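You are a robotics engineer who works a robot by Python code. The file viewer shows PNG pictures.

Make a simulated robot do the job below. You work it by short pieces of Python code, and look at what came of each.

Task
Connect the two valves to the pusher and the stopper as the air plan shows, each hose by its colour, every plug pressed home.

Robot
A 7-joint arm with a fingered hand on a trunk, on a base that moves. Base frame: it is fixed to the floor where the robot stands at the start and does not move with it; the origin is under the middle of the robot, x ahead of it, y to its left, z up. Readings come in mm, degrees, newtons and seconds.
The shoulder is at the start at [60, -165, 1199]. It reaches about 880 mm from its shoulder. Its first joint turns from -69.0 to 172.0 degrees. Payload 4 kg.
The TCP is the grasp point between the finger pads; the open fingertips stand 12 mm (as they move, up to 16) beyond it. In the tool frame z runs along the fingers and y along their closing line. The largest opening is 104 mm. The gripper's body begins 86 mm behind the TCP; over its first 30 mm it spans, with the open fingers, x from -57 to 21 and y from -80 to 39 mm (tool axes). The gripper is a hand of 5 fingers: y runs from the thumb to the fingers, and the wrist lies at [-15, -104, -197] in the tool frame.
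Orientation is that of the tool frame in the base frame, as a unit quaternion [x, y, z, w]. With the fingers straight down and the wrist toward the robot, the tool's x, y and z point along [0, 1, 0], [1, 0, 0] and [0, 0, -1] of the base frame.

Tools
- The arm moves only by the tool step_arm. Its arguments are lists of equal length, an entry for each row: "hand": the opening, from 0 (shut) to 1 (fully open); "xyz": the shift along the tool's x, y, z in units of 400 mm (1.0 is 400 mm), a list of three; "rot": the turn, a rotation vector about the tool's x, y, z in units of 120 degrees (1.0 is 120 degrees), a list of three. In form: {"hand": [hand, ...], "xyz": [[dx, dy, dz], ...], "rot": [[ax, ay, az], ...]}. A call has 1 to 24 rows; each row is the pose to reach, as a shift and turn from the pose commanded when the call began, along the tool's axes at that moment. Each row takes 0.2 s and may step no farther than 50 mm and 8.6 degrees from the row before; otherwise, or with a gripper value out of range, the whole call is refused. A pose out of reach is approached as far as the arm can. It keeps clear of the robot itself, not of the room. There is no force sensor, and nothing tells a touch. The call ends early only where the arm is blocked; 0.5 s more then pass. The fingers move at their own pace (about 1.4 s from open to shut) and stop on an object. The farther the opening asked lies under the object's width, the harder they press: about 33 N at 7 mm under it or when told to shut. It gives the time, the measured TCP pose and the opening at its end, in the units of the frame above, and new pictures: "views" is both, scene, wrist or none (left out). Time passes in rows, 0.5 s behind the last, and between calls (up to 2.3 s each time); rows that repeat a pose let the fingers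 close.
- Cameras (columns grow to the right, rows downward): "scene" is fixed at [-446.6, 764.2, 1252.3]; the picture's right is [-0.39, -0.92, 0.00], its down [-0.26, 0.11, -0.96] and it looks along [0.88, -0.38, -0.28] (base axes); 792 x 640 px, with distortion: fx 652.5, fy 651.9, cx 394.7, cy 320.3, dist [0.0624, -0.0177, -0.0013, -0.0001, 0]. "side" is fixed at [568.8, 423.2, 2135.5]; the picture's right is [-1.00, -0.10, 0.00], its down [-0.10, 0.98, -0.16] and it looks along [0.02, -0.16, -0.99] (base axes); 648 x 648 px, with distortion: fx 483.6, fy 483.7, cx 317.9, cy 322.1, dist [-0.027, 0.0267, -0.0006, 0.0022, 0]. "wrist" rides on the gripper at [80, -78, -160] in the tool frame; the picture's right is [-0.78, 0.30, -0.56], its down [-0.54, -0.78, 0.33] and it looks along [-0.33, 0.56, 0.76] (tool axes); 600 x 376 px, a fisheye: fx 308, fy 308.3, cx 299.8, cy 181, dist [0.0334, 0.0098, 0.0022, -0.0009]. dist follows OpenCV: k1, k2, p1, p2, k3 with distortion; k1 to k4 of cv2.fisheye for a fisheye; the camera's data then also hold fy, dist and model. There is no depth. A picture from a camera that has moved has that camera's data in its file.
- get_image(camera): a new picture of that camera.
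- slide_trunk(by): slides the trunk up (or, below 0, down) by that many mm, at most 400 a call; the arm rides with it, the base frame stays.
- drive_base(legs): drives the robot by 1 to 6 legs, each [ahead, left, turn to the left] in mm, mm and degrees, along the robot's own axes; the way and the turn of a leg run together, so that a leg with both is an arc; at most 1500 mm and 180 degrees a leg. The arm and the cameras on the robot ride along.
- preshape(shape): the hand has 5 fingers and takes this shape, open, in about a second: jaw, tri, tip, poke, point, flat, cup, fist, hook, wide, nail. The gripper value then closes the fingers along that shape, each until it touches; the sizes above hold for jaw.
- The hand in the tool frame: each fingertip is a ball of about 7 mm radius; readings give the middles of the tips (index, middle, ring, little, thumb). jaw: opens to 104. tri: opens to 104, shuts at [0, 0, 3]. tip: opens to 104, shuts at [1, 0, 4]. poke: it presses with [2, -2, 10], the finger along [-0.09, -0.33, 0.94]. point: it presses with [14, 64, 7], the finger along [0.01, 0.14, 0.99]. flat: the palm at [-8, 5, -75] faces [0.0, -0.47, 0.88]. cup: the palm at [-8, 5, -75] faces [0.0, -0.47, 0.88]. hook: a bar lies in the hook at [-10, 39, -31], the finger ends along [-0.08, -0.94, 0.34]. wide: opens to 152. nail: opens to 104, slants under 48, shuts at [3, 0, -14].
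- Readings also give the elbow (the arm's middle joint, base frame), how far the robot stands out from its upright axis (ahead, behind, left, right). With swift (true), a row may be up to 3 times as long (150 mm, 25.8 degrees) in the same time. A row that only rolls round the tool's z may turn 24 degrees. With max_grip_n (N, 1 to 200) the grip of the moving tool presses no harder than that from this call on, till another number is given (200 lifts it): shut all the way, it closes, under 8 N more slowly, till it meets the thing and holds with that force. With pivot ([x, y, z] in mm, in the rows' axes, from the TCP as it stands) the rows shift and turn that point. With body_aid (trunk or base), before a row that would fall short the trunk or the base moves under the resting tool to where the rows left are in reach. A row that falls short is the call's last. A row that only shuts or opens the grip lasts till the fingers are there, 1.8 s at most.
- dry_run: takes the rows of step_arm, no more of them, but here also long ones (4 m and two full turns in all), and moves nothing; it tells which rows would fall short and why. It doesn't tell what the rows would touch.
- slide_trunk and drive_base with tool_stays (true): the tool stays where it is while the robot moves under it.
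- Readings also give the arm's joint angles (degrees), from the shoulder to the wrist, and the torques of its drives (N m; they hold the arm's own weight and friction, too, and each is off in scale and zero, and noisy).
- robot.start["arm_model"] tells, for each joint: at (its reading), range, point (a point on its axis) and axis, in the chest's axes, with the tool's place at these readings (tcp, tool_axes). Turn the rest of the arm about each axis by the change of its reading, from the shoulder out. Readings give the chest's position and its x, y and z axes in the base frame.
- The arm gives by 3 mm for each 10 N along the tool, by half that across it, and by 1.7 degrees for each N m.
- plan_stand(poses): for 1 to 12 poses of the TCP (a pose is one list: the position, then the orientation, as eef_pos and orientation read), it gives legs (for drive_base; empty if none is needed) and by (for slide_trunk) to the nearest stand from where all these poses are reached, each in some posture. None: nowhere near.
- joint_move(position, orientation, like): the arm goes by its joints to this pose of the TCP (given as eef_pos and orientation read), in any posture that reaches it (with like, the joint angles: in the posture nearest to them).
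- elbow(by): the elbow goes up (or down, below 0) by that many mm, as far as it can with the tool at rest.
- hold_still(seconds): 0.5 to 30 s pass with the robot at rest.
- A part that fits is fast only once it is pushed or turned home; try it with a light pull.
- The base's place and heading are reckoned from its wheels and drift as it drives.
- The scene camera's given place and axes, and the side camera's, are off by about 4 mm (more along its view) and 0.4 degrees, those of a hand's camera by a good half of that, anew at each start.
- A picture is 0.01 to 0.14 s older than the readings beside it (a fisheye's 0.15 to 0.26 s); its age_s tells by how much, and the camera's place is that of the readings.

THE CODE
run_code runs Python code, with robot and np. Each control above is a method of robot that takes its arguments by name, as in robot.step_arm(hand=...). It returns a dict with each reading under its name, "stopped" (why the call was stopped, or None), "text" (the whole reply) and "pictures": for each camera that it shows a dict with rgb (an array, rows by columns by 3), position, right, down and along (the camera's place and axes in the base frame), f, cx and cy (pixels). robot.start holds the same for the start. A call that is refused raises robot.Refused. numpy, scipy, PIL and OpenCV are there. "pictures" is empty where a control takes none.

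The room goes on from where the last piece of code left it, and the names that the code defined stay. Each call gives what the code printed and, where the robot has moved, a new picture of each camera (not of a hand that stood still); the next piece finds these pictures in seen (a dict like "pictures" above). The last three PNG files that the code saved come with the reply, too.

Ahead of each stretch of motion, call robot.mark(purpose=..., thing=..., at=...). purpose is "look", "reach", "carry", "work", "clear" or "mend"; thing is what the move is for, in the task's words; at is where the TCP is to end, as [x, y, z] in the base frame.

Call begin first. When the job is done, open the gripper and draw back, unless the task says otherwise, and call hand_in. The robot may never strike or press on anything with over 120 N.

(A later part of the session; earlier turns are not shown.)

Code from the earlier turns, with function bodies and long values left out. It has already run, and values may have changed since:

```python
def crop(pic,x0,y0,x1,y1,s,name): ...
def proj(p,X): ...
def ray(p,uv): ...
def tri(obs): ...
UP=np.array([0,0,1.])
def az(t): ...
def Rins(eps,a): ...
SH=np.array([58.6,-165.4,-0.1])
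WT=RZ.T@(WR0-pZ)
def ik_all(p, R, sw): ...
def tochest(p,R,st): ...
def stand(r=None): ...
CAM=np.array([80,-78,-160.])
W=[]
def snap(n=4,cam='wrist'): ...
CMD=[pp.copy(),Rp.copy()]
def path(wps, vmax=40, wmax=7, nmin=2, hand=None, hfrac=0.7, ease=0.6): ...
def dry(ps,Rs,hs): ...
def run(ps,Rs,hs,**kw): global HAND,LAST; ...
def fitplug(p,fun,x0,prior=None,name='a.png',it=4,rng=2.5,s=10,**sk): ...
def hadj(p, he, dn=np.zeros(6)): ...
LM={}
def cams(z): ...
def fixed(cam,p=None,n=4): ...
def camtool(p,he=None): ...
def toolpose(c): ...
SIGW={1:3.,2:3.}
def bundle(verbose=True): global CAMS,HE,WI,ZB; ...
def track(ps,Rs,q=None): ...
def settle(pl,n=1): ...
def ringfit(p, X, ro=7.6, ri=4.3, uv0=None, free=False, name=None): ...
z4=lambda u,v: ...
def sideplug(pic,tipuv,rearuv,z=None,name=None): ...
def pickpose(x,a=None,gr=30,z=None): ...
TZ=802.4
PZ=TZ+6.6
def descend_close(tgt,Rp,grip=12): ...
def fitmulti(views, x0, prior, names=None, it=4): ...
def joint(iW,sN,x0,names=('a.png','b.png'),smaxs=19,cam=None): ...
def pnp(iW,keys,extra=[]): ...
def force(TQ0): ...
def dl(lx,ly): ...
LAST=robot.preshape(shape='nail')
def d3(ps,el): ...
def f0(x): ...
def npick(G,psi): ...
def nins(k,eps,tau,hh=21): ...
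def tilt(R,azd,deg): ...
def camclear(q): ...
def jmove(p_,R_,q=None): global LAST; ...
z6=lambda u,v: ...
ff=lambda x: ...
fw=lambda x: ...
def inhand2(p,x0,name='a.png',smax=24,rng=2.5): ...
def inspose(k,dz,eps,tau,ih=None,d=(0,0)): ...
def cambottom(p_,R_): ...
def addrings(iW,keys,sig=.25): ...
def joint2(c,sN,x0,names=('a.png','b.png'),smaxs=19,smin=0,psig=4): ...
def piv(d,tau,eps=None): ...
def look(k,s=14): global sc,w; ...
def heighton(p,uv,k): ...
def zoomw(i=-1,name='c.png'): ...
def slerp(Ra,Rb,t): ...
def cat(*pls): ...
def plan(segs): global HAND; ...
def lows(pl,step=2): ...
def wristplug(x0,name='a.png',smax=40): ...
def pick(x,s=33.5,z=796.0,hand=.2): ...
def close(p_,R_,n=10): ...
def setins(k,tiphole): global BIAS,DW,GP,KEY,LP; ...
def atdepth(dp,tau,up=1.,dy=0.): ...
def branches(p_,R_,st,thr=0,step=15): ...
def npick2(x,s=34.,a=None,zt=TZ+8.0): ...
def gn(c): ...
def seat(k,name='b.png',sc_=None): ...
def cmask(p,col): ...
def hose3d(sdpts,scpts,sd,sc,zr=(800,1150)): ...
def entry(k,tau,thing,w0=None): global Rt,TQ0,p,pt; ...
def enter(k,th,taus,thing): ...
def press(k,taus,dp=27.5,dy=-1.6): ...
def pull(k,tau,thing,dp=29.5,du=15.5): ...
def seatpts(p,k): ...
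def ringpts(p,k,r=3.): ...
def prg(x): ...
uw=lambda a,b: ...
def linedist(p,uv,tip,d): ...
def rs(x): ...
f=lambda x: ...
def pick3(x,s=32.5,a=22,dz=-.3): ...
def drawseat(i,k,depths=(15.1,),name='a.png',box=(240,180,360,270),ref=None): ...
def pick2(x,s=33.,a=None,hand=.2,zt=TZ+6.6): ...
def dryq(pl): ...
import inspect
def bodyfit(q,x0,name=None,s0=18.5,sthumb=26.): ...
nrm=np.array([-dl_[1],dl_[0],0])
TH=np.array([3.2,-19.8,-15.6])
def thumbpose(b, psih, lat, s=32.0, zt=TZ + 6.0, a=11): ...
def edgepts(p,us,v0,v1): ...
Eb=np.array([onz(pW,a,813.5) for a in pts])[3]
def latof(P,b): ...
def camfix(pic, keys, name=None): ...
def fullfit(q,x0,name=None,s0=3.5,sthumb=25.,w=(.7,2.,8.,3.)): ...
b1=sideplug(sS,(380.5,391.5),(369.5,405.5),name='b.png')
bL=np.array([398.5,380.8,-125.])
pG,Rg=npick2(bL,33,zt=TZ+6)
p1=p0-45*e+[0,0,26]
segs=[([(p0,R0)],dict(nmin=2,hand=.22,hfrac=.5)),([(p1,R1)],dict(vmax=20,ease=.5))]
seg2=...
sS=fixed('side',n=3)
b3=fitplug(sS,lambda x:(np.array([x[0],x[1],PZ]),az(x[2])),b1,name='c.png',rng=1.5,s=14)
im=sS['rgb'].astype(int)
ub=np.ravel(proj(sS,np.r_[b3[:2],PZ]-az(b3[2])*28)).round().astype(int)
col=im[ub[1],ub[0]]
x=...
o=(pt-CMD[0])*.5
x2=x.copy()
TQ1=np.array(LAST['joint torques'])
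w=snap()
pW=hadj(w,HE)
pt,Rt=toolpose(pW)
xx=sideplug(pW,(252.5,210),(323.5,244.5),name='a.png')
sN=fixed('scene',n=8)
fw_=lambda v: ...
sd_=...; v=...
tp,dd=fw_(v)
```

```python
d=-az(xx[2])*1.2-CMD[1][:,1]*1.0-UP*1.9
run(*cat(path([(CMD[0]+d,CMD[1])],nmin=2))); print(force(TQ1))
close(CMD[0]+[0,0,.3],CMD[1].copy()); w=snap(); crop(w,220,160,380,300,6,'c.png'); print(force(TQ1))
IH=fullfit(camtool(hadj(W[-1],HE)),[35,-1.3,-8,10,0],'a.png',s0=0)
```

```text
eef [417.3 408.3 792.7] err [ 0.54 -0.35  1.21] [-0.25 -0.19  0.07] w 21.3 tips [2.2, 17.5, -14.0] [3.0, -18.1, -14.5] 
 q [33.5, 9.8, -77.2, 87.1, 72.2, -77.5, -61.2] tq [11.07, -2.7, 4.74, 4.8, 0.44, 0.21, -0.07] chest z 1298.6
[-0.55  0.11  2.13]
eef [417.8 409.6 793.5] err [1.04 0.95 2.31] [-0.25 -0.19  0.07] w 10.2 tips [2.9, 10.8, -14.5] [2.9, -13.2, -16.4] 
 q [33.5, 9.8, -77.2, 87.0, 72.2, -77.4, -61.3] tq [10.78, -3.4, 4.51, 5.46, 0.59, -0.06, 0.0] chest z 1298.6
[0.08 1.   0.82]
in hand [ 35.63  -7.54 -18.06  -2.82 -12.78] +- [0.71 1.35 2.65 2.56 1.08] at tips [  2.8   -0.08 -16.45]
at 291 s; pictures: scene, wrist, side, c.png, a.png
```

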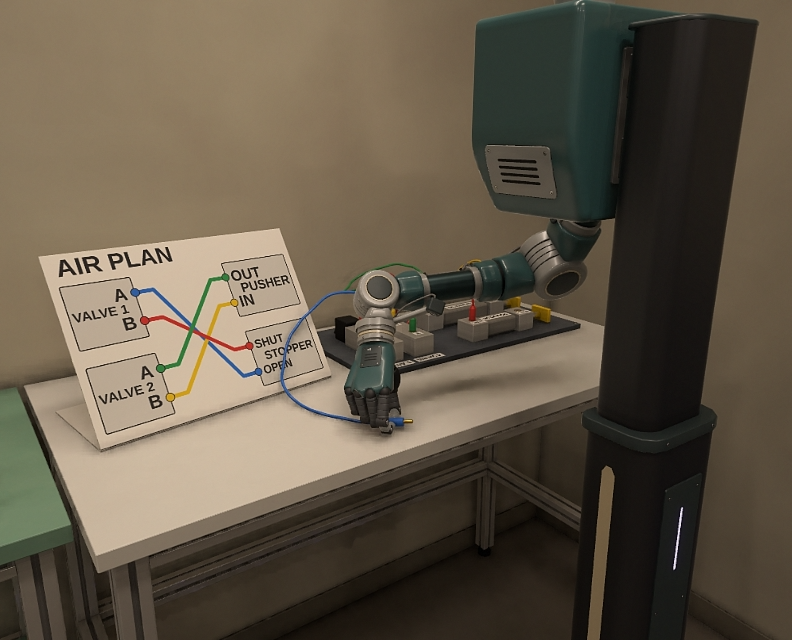

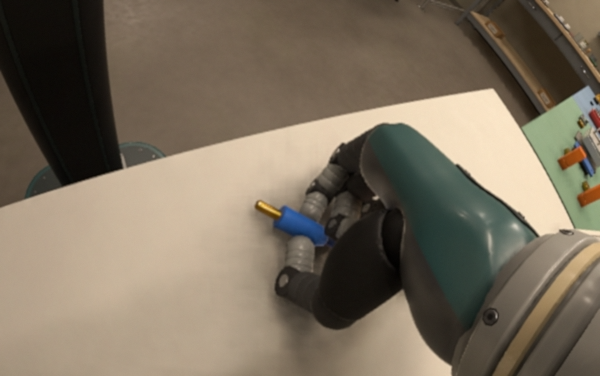

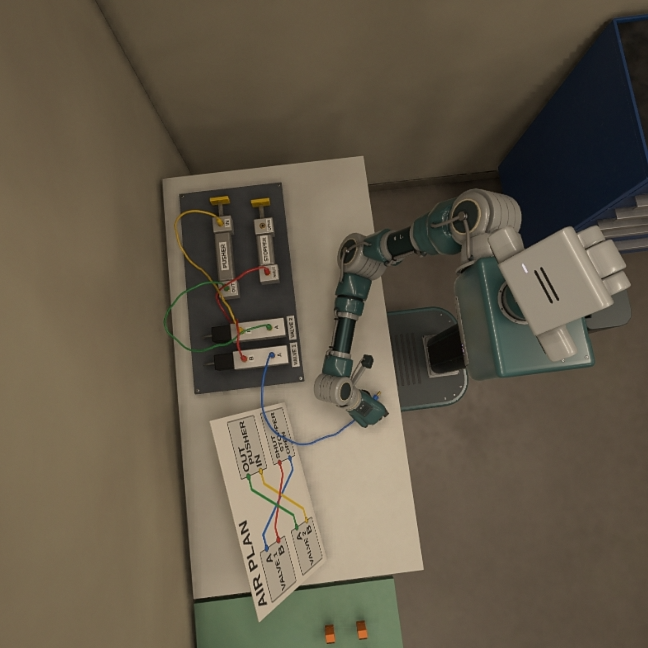

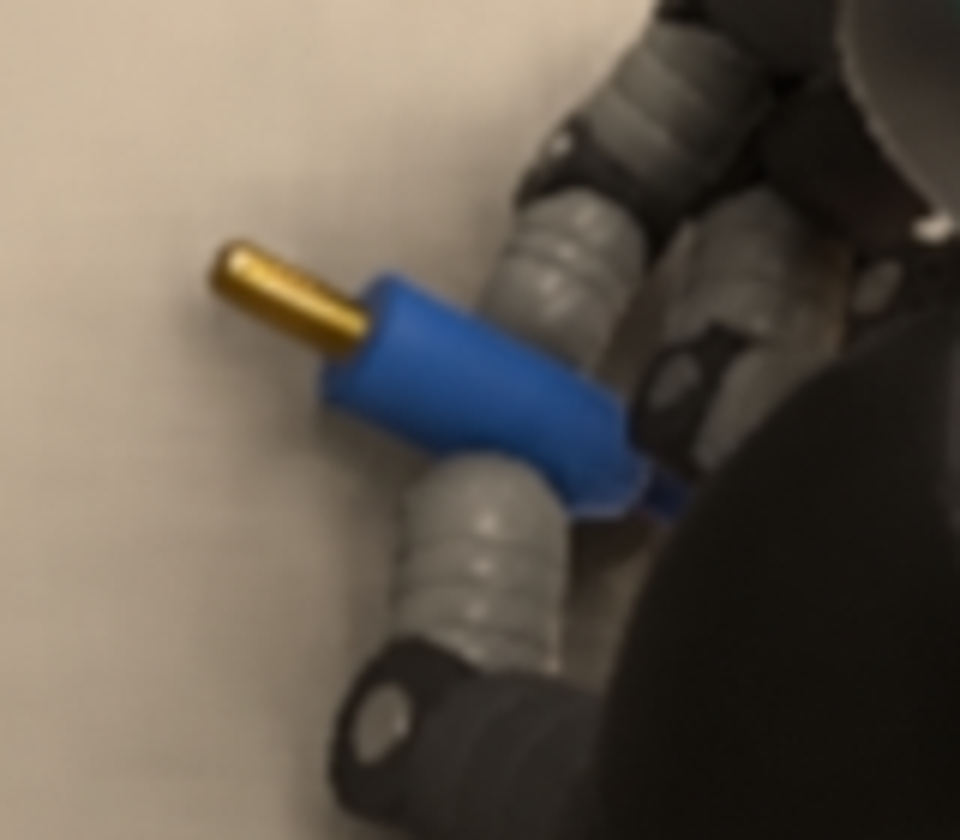

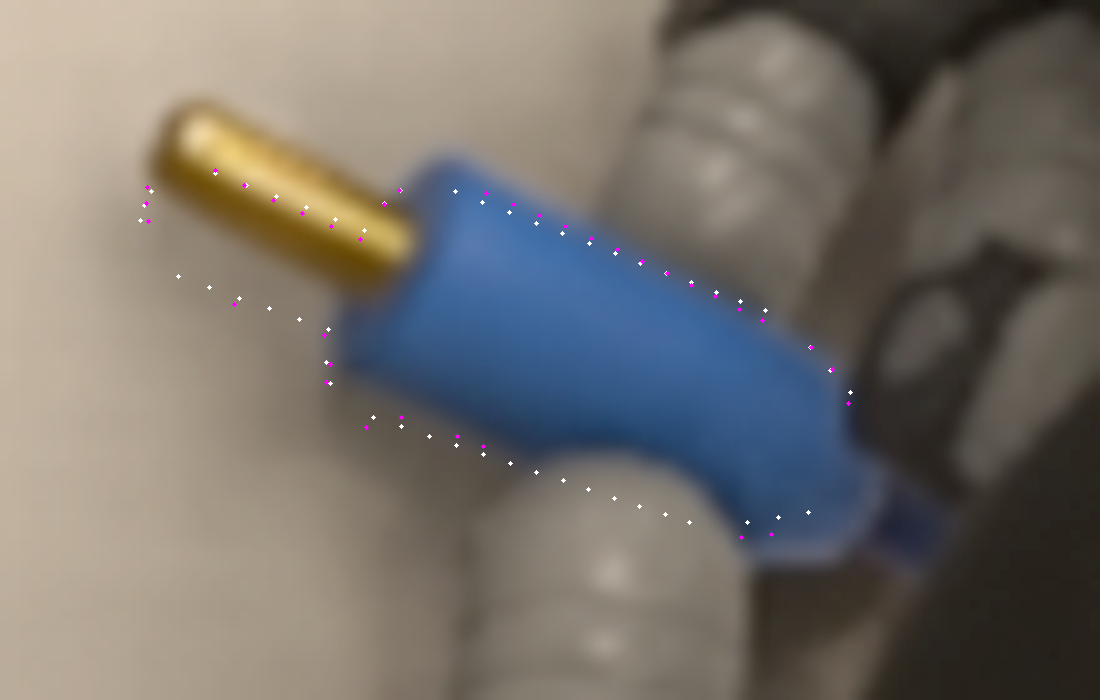

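```python
IH=inhand2(W[-1],[34,0,-11,7,1],smax=26,rng=3)
k='OPEN'
for eps_ in (-15,-22,-30):
  for dz,t_ in ((36,23),(2,12),(-15,18)):
    a,b=inspose(k,dz,eps_,t_,ih=np.array([34.5,-.5,-8,12,0])); print('eps',eps_,dz,t_,round(cambottom(a,b)),(a+b@CAM).round(),'cam to board edge',round((Eb-(a+b@CAM))@nrm))
    pc,Rc=tochest(a,b,stand()); print('   L',round(np.linalg.norm(pc+Rc@WT-SH)),[(sw,q_.round().astype(int).tolist(),round(m)) for sw in (-90,-60,-30) for q_,m,el in ik_all(pc,Rc,sw) if m>0 and q_[5]<0])
```

```text
fit rms px 0.14 n 31 / 31
in hand [ 35.97  -1.87 -15.08   3.04  -1.9 ] at the tips [  2.8   -0.76 -16.84]
eps -15 36 23 889 [590. -78. 906.] cam to board edge 110
   L 447 [(-90, [-20, 63, -11, 102, -80, -7, 62], 42), (-60, [-20, 41, 9, 102, 81, -17, -117], 42), (-30, [-12, 19, 25, 102, 73, -41, -129], 42)]
eps -15 2 12 820 [589. -78. 842.] cam to board edge 110
   L 479 [(-90, [-17, 57, -19, 94, -115, -20, 85], 49), (-60, [-20, 36, 5, 94, 144, -13, 167], 5), (-30, [-14, 15, 24, 94, 97, -33, -164], 8)]
eps -15 -15 18 822 [589. -78. 841.] cam to board edge 111
   L 485 [(-90, [-14, 57, -20, 93, -115, -15, 89], 49), (-60, [-18, 37, 4, 93, 123, -13, -168], 4), (-30, [-13, 16, 24, 93, 89, -35, -153], 19)]
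eps -22 36 23 889 [587. -57. 906.] cam to board edge 108
   L 435 [(-90, [-18, 63, -15, 105, -50, -16, 34], 39), (-60, [-20, 40, 7, 105, 42, -13, -78], 39), (-30, [-14, 18, 23, 105, 61, -33, -116], 39)]
eps -22 2 12 820 [586. -56. 842.] cam to board edge 109
   L 468 [(-90, [-15, 57, -23, 97, -89, -25, 60], 47), (-60, [-20, 36, 2, 97, -158, -4, 110], 6), (-30, [-16, 15, 21, 97, 91, -22, -157], 15)]
eps -22 -15 18 822 [586. -56. 841.] cam to board edge 109
   L 474 [(-90, [-13, 58, -24, 95, -83, -21, 59], 49), (-60, [-19, 37, 1, 95, 108, -2, -152], 20), (-30, [-14, 16, 21, 95, 81, -25, -144], 28)]
eps -30 36 23 889 [587. -32. 906.] cam to board edge 103
   L 424 [(-90, [-13, 64, -22, 107, -41, -28, 28], 37), (-60, [-20, 41, 2, 107, -2, -18, -32], 37), (-30, [-15, 18, 19, 107, 40, -28, -95], 37)]
eps -30 2 12 820 [586. -32. 842.] cam to board edge 103
   L 459 [(-90, [-10, 58, -31, 99, -71, -36, 45], 45), (-60, [-19, 37, -3, 99, -73, -13, 27], 45), (-30, [-17, 15, 16, 99, 71, -11, -137], 35)]
eps -30 -15 18 822 [586. -32. 841.] cam to board edge 104
   L 465 [(-90, [-9, 58, -31, 98, -64, -31, 44], 46), (-60, [-18, 37, -3, 98, -50, -11, 9], 46), (-30, [-15, 16, 16, 98, 59, -15, -120], 39)]
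at 291 s; pictures: a.png
```

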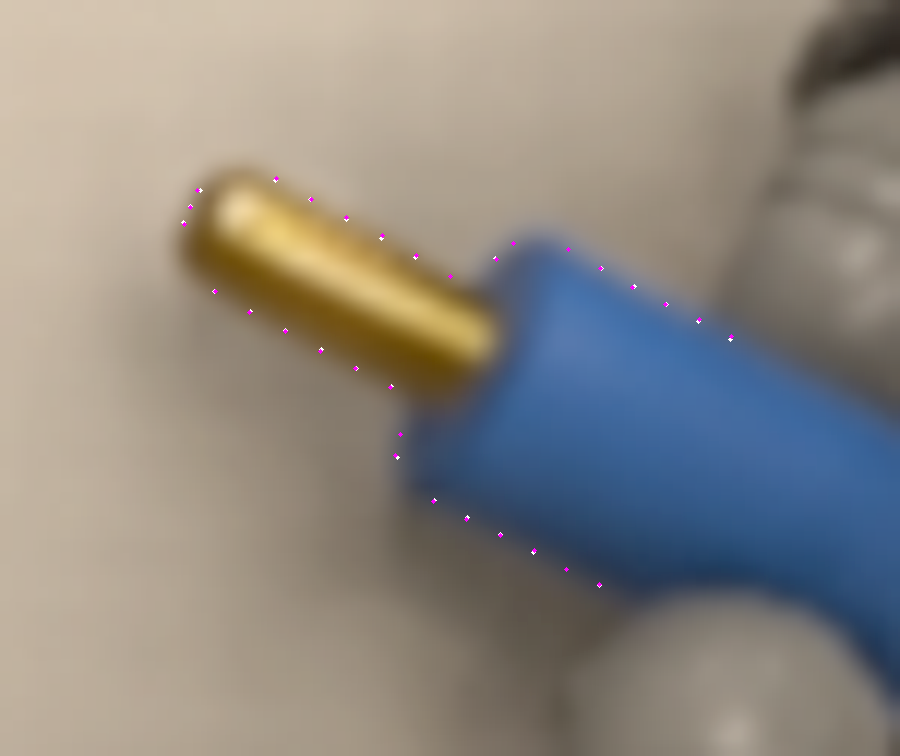

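```python
EPS=-24; IHp=np.array([35.3,-1.,-11.,9,0]); ph,Rh=inspose(k,36,EPS,23,ih=IHp); print(ph)
segL=([(CMD[0]+[0,0,28],CMD[1])],dict(vmax=10,ease=.5))
wps=[(np.array([437,385,900.]),Rins(49,97)),(np.array([525,255,985.]),Rins(24,82)),(np.array([645,85,1015.]),Rins(-6,58)),(np.array([750,-26,972.]),Rins(-21,33)),(ph,Rh)]
pl=settle(plan([segL,(wps,dict(vmax=34,wmax=6,ease=.5))]),2); print(len(pl[0]))
print(dry(*tuple(a[1::2] for a in pl))); lows(pl,3)
top=LM['V1A']+UP*33
print([round(np.linalg.norm(p_+R_@[-13,0,-18]-top)) for p_,R_ in zip(pl[0],pl[1])])
for a,b in list(zip(pl[0],pl[1]))[::3]:
    pc,Rc=tochest(a,b,stand()); print(a.round(),[(sw,q_.round().astype(int)[3:].tolist()) for sw in (-90,-60,-30) for q_,m,el in ik_all(pc,Rc,sw) if m>0 and q_[5]<0])
```

```text
[784.15 -52.68 916.88]
27
every row is in reach
fingertips at the last pose, as now bent (base frame): [[776.0, -37.0, 919.0], [742.0, -38.0, 945.0], [740.0, -41.0, 963.0], [739.0, -41.0, 976.0], [765.0, -58.0, 920.0]]
tcp [417. 409. 819.] low [436. 392. 825.] cam [451. 324. 992.] 981
tcp [431. 392. 886.] low [411. 406. 891.] cam [ 454.  298. 1055.] 1044
tcp [470. 338. 946.] low [452. 356. 950.] cam [ 455.  230. 1108.] 1096
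tcp [531. 246. 988.] low [518. 267. 992.] cam [ 464.  134. 1133.] 1121
tcp [ 597.  149. 1009.] low [ 590.  173. 1012.] cam [ 469.   61. 1128.] 1117
tcp [ 667.   59. 1012.] low [ 666.   85. 1014.] cam [ 496.    8. 1092.] 1080
tcp [735. -12. 983.] low [737.  13. 983.] cam [ 543.  -30. 1016.] 1001
tcp [776. -47. 934.] low [755.  33. 932.] cam [581. -48. 931.] 915
tcp [784. -53. 917.] low [710. -94. 912.] cam [589. -51. 906.] 889
[298, 296, 294, 287, 279, 270, 260, 247, 232, 218, 210, 207, 212, 222, 239, 258, 277, 296, 315, 332, 347, 358, 365, 370, 374, 374, 374]
[417. 409. 799.] [(-90, [88, 103, -47, -59]), (-60, [88, 81, -69, -58]), (-30, [88, 61, -89, -65])]
[420. 406. 839.] [(-90, [95, 101, -48, -53]), (-60, [95, 81, -71, -53]), (-30, [95, 62, -92, -60])]
[440. 381. 906.] [(-90, [110, 96, -48, -43]), (-60, [110, 80, -73, -44]), (-30, [110, 64, -97, -52])]
[489. 309. 963.] [(-90, [127, 83, -47, -31]), (-60, [127, 74, -74, -37]), (-30, [127, 63, -100, -48])]
[553. 214. 996.] [(-90, [137, 75, -46, -32]), (-60, [137, 71, -73, -42]), (-30, [137, 62, -99, -54])]
[ 620.  117. 1013.] [(-90, [138, 65, -40, -36]), (-60, [138, 65, -66, -51]), (-30, [138, 59, -92, -64])]
[ 691.   32. 1005.] [(-90, [131, 45, -29, -33]), (-60, [131, 56, -51, -60]), (-30, [131, 53, -74, -78])]
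[752. -27. 971.] [(-90, [119, 2, -20, -5]), (-60, [119, 41, -31, -64]), (-30, [119, 49, -51, -92])]
[784. -53. 917.] [(-90, [105, -47, -19, 32]), (-60, [105, 30, -13, -65]), (-30, [105, 57, -32, -112])]
at 291 s; pictures: scene, wrist, side
```

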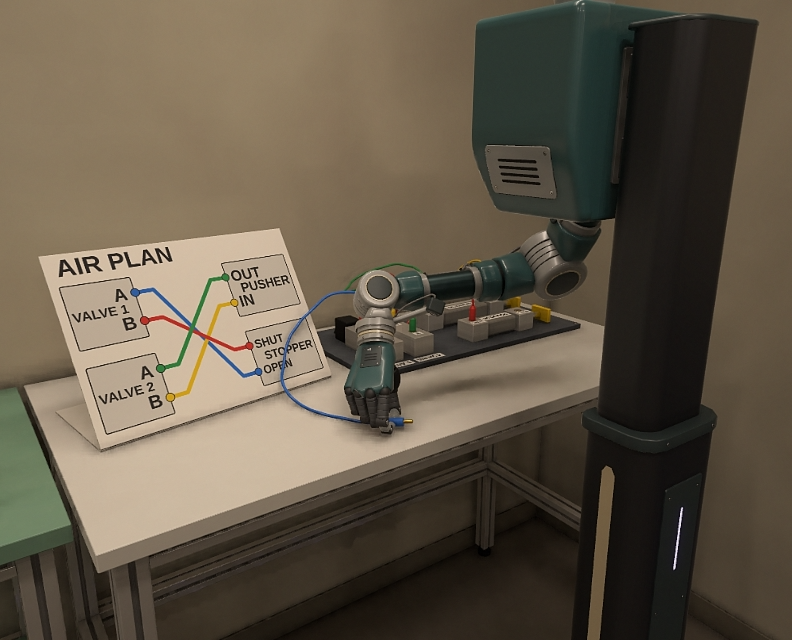

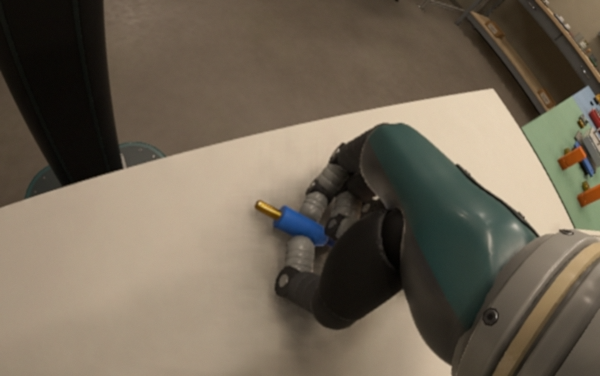

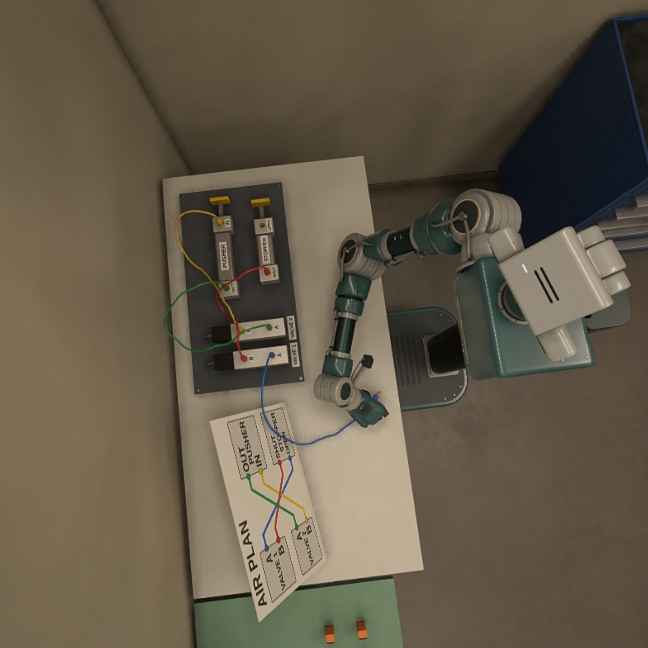

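```python
wps=[(np.array([435,385,885.]),Rins(49,97)),(np.array([520,250,960.]),Rins(24,82)),(np.array([645,85,998.]),Rins(-6,58)),(np.array([750,-26,968.]),Rins(-21,33)),(ph,Rh)]
pl=plan([segL,(wps[:3],dict(vmax=32,wmax=6,ease=.65))]); ok,txt=dryq(pl); print(len(pl[0]),ok)
if ok:
    robot.mark(purpose='carry',thing='blue hose plug to stopper OPEN',at=ph.round().tolist())
    run(*pl); w=snap(); crop(w,220,160,380,300,6,'c.png'); IH=inhand2(W[-1],IH,smax=26,rng=3.5)
    sC=fixed('scene',n=4); crop(sC,300,170,580,420,4,'b.png')
```

```text
20 True
eef [645.9  84.8 998.5] err [ 0.9 -0.2  0.5] [0.04 0.03 0.05] w 9.7 tips [2.9, 10.8, -14.5] [2.1, -14.4, -14.3] 
 q [12.0, 90.8, -41.0, 135.4, 47.0, -24.4, -17.8] tq [6.28, 10.63, 6.47, 2.61, -0.2, 0.68, 0.03] chest z 1297.7
fit rms px 0.46 n 31 / 31
in hand [ 34.53  -0.77 -15.5   -0.75  -0.72] at the tips [  2.8   -0.37 -15.08]
at 297 s; pictures: scene, wrist, side, c.png, a.png, b.png
```

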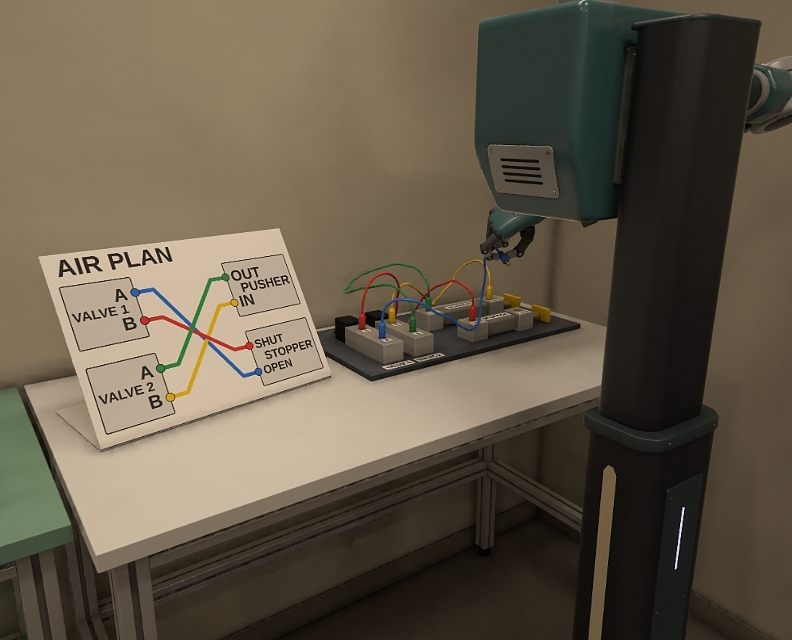

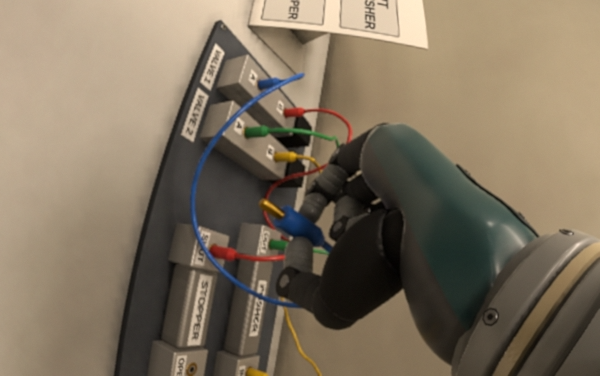

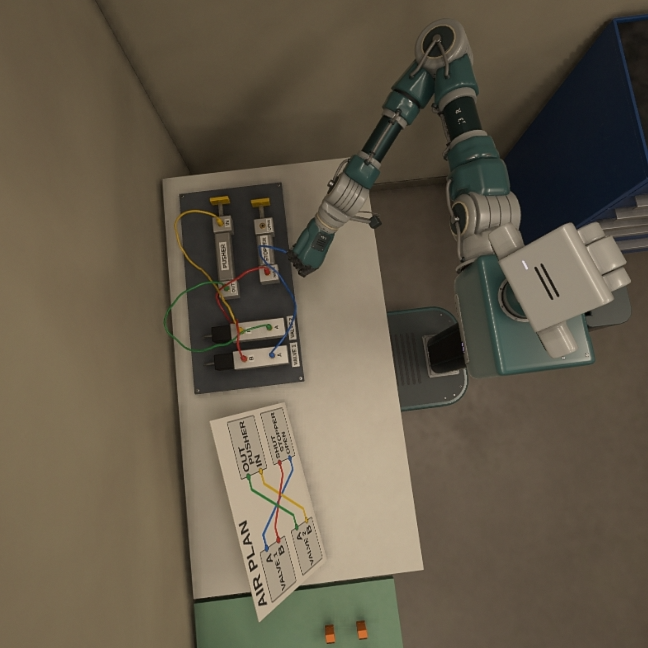

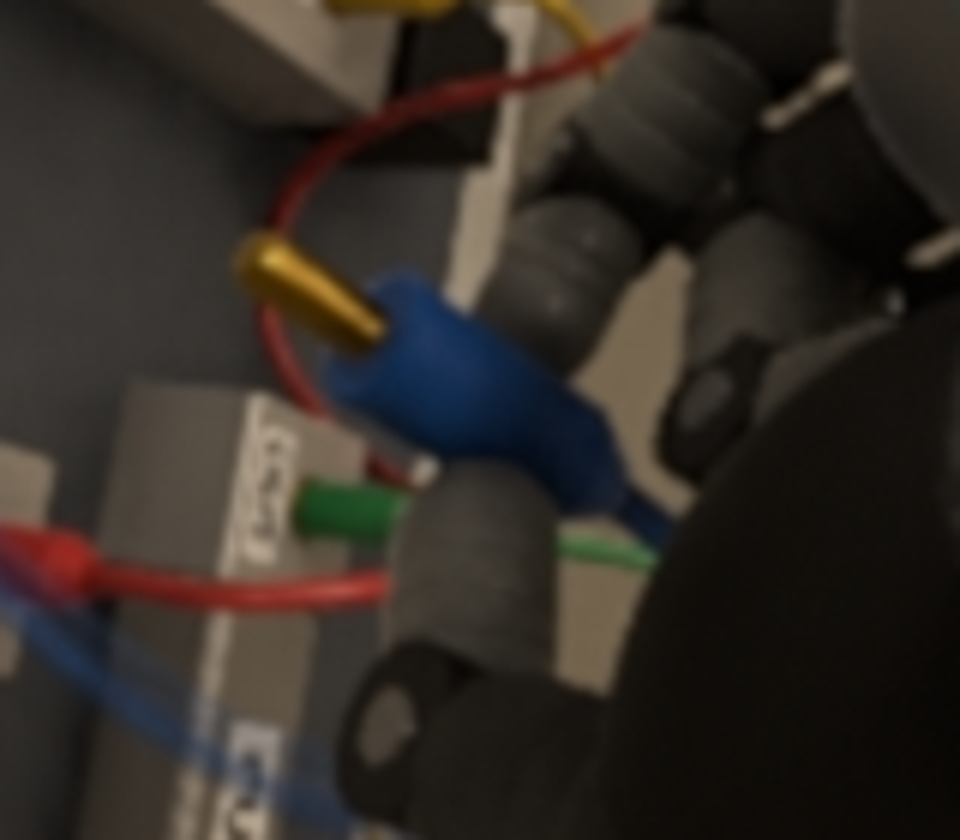

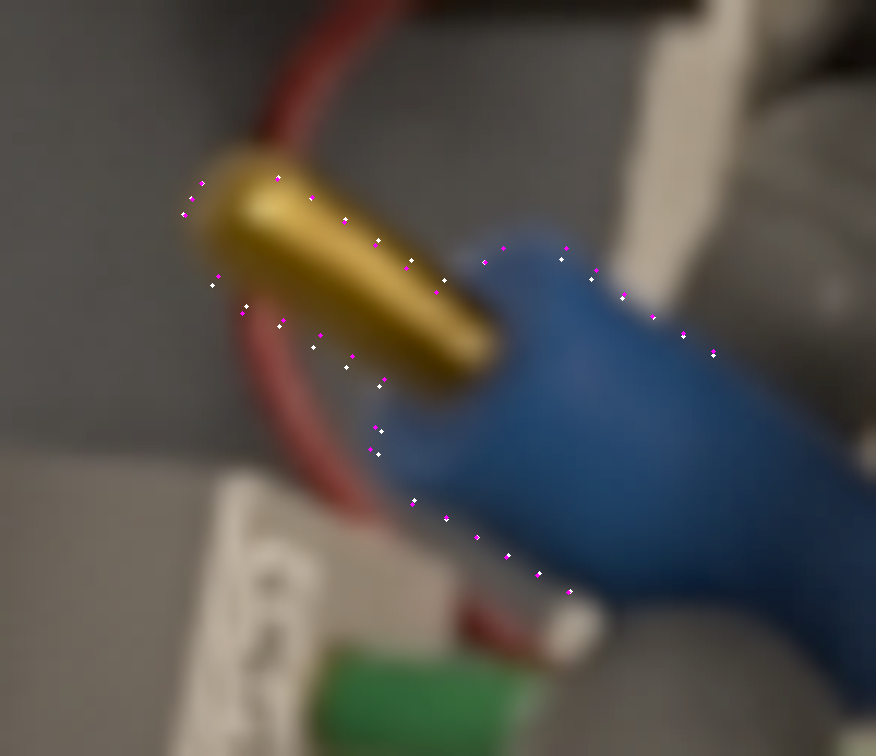

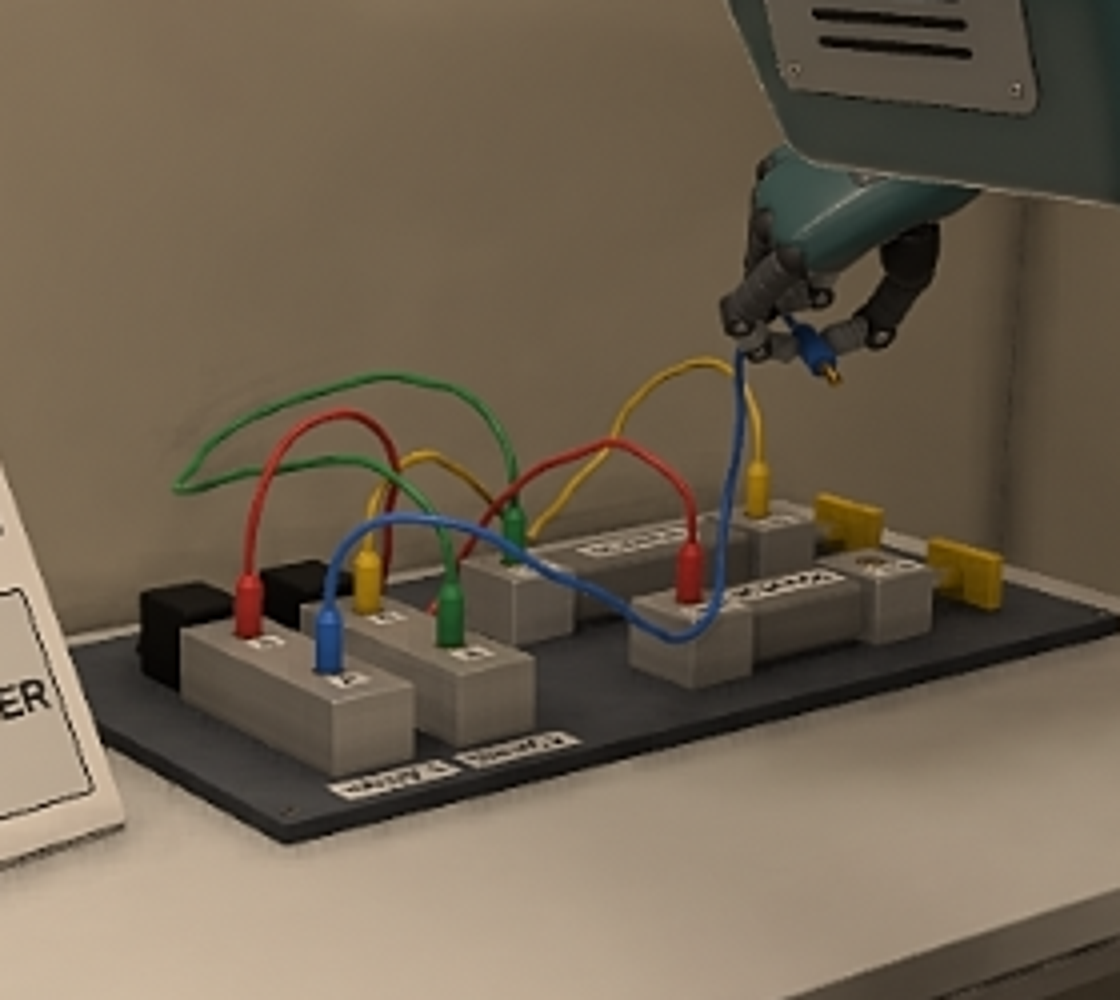

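```python
w=snap(); crop(w,220,160,380,300,6,'c.png')
sC=fixed('scene',n=4); crop(sC,360,200,560,360,5,'b.png'); sS=fixed('side',n=4); crop(sS,210,200,350,380,6,'a.png')
```

```text
at 297 s; pictures: c.png, b.png, a.png
```

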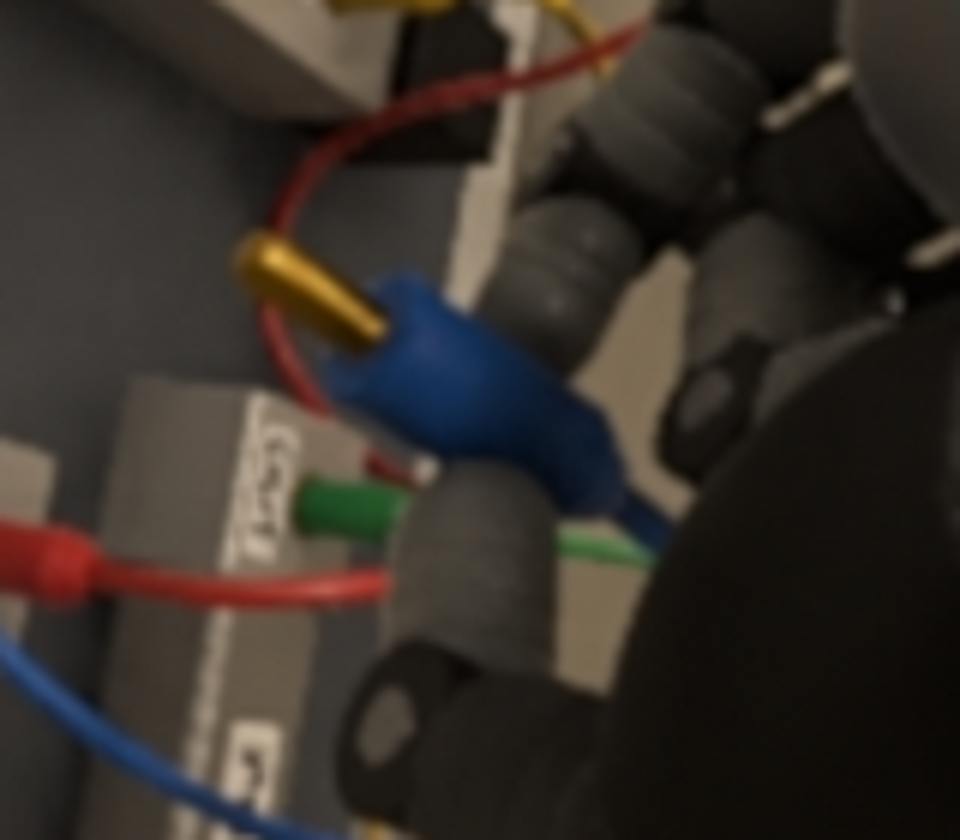

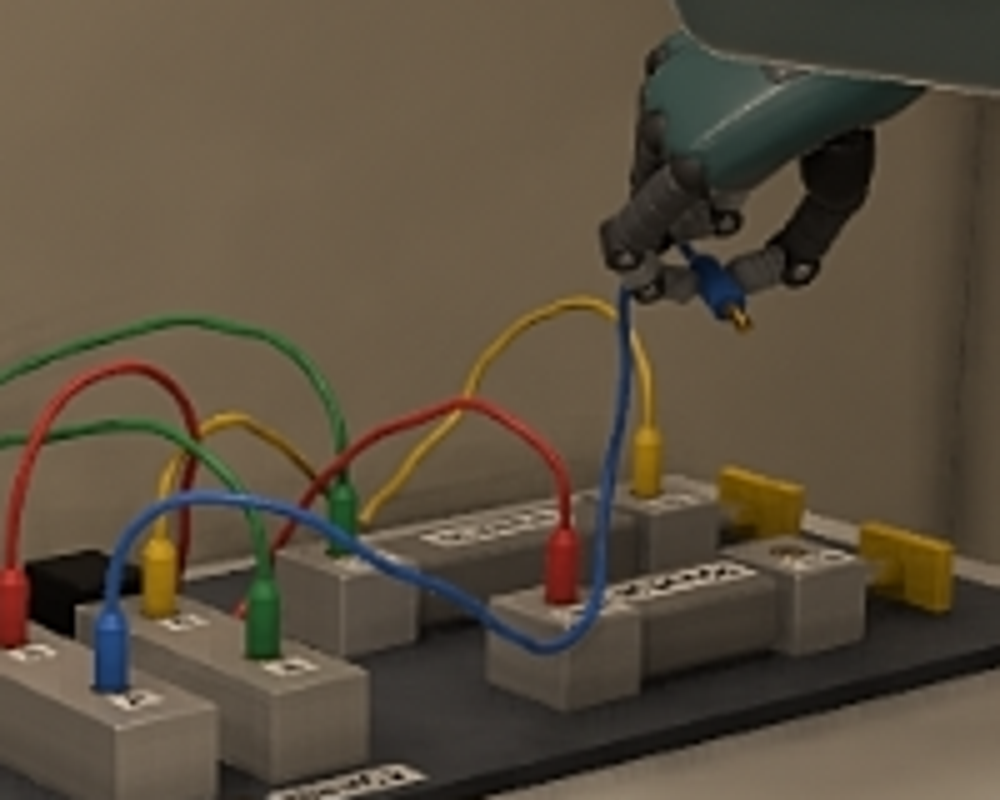

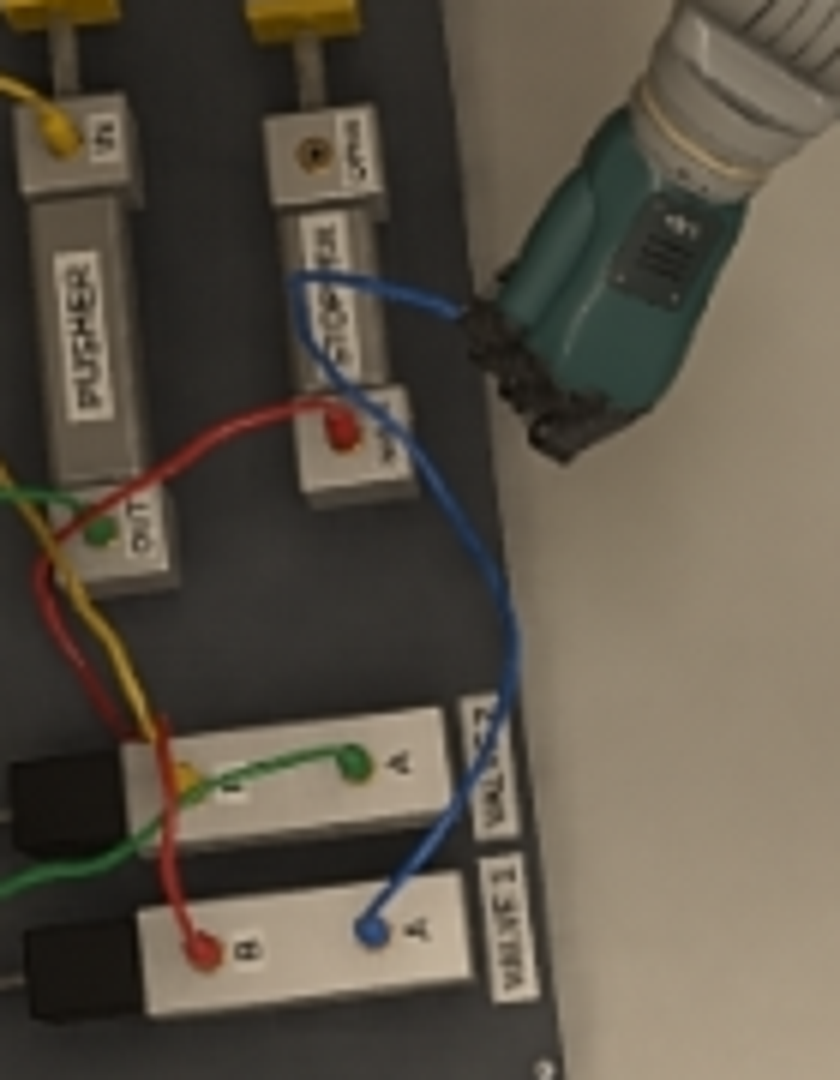

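```python
sN=fixed('scene',n=8); pW=hadj(W[-1],HE); pt,Rt=toolpose(pW)
# tip from the two pictures
uvw=(220+(243+.5)/6-.5,160+(250+.5)/6-.5); uvs=(360+(747+.5)/5-.5,200+(327+.5)/5-.5)
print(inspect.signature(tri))
def tri2(a,ua,b,ub):
    A_=np.zeros((3,3)); B_=np.zeros(3)
    for p_,u_ in((a,ua),(b,ub)):
        r_=np.ravel(ray(p_,u_)); r_=r_/np.linalg.norm(r_); M_=np.eye(3)-np.outer(r_,r_); A_+=M_; B_+=M_@p_['position']
    return np.linalg.solve(A_,B_)
tp=Rt.T@(tri2(pW,uvw,sN,uvs)-pt); print('tip in tool',tp); dv=tp-np.array([2.8,-.8,-15.5]); print(np.linalg.norm(dv),np.degrees(np.arctan2(dv[2],dv[0])),np.degrees(np.arctan2(dv[1],dv[0])))
x0=np.r_[tp,np.degrees(np.arctan2(dv[2],dv[0])),np.degrees(np.arctan2(dv[1],dv[0]))]
IHj,tip,dw,pt,Rt=joint2(pW,sN,x0,smaxs=30,psig=10)
```

```text
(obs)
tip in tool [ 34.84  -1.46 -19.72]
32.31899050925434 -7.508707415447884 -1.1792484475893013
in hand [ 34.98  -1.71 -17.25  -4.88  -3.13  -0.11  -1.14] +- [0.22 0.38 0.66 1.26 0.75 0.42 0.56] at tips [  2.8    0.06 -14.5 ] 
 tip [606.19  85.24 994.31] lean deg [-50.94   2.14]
at 297 s; pictures: a.png, b.png
```

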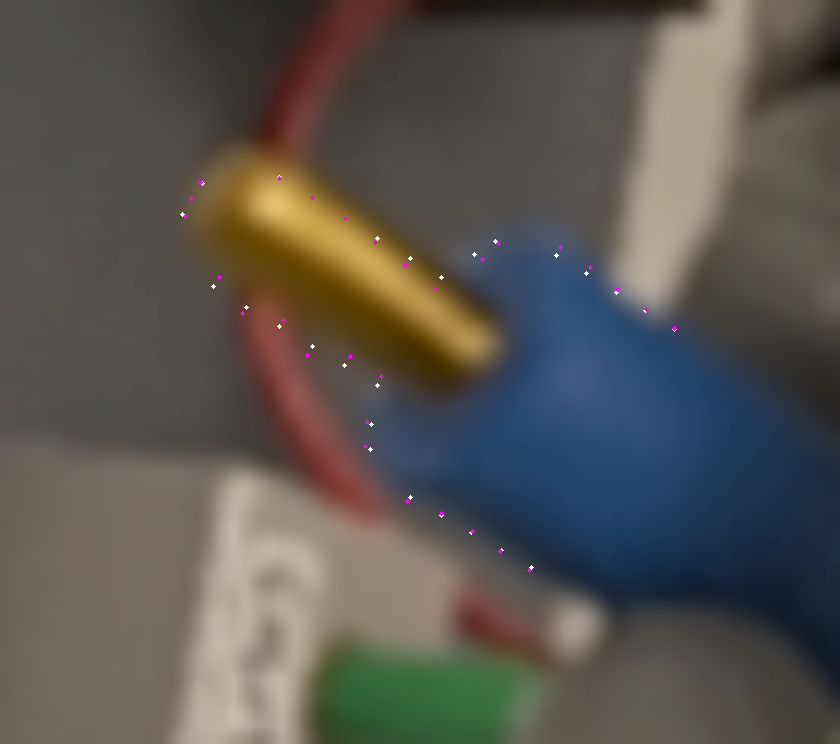

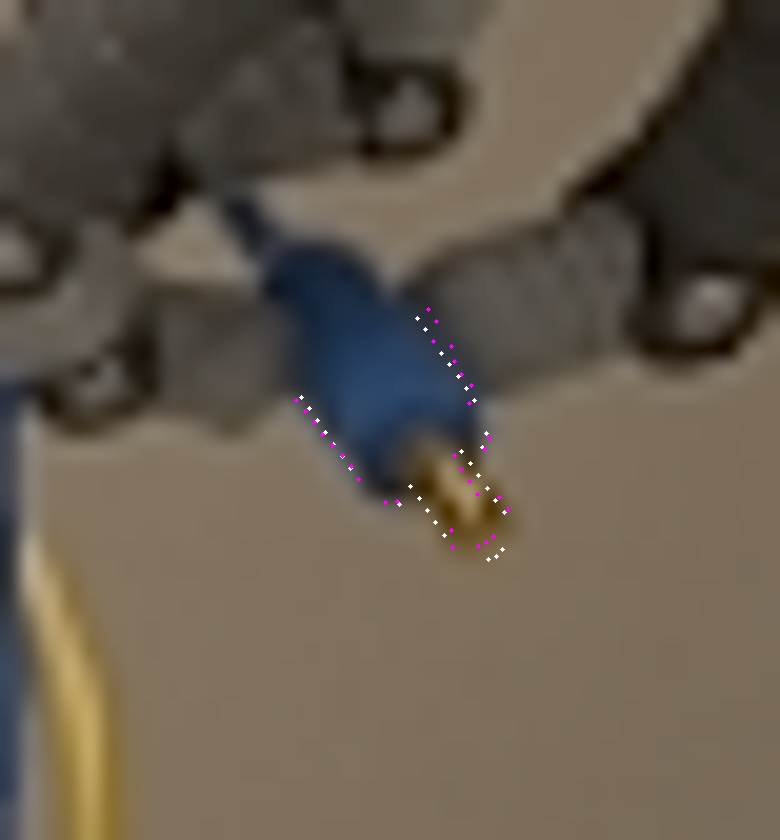

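```python
EPS=-29; IHp=np.array([35.3,-2.5,-15.,1,-3]); ph,Rh=inspose(k,38,EPS,21,ih=IHp); print(ph)
wps=[(np.array([705,2,998.]),Rins(-22,49)),(np.array([765,-44,960.]),Rins(-29,31)),(ph,Rh)]
pl=settle(path(wps,vmax=26,wmax=6,ease=.55),2); ok,txt=dryq(pl); print(len(pl[0]),ok,LAST['elbow'])
if ok:
    run(*pl); print(LAST['elbow']); w=snap(); iW=len(W)-1; SIGW[iW]=1.5; crop(w,120,100,400,330,4,'c.png')
    sC=fixed('scene',n=4); crop(sC,360,200,610,380,4,'b.png'); sS=fixed('side',n=4); crop(sS,210,180,350,380,5,'a.png')
```

```text
[786.42 -54.6  918.26]
12 True [380.6, -260.4, 1294.6]
eef [787.8 -55.5 917.1] err [ 1.38 -0.9  -1.16] [ 0.04  0.03 -0.07] w 8.9 tips [2.9, 10.8, -14.5] [2.3, -14.0, -14.9] 
 q [14.5, 74.5, -59.3, 105.7, -50.6, -39.1, 49.1] tq [7.89, 12.37, 6.75, 3.01, -0.45, -0.55, 0.01] chest z 1297.7
[396.6, -235.3, 1194.4]
at 300 s; pictures: scene, wrist, side, c.png, b.png, a.png
```

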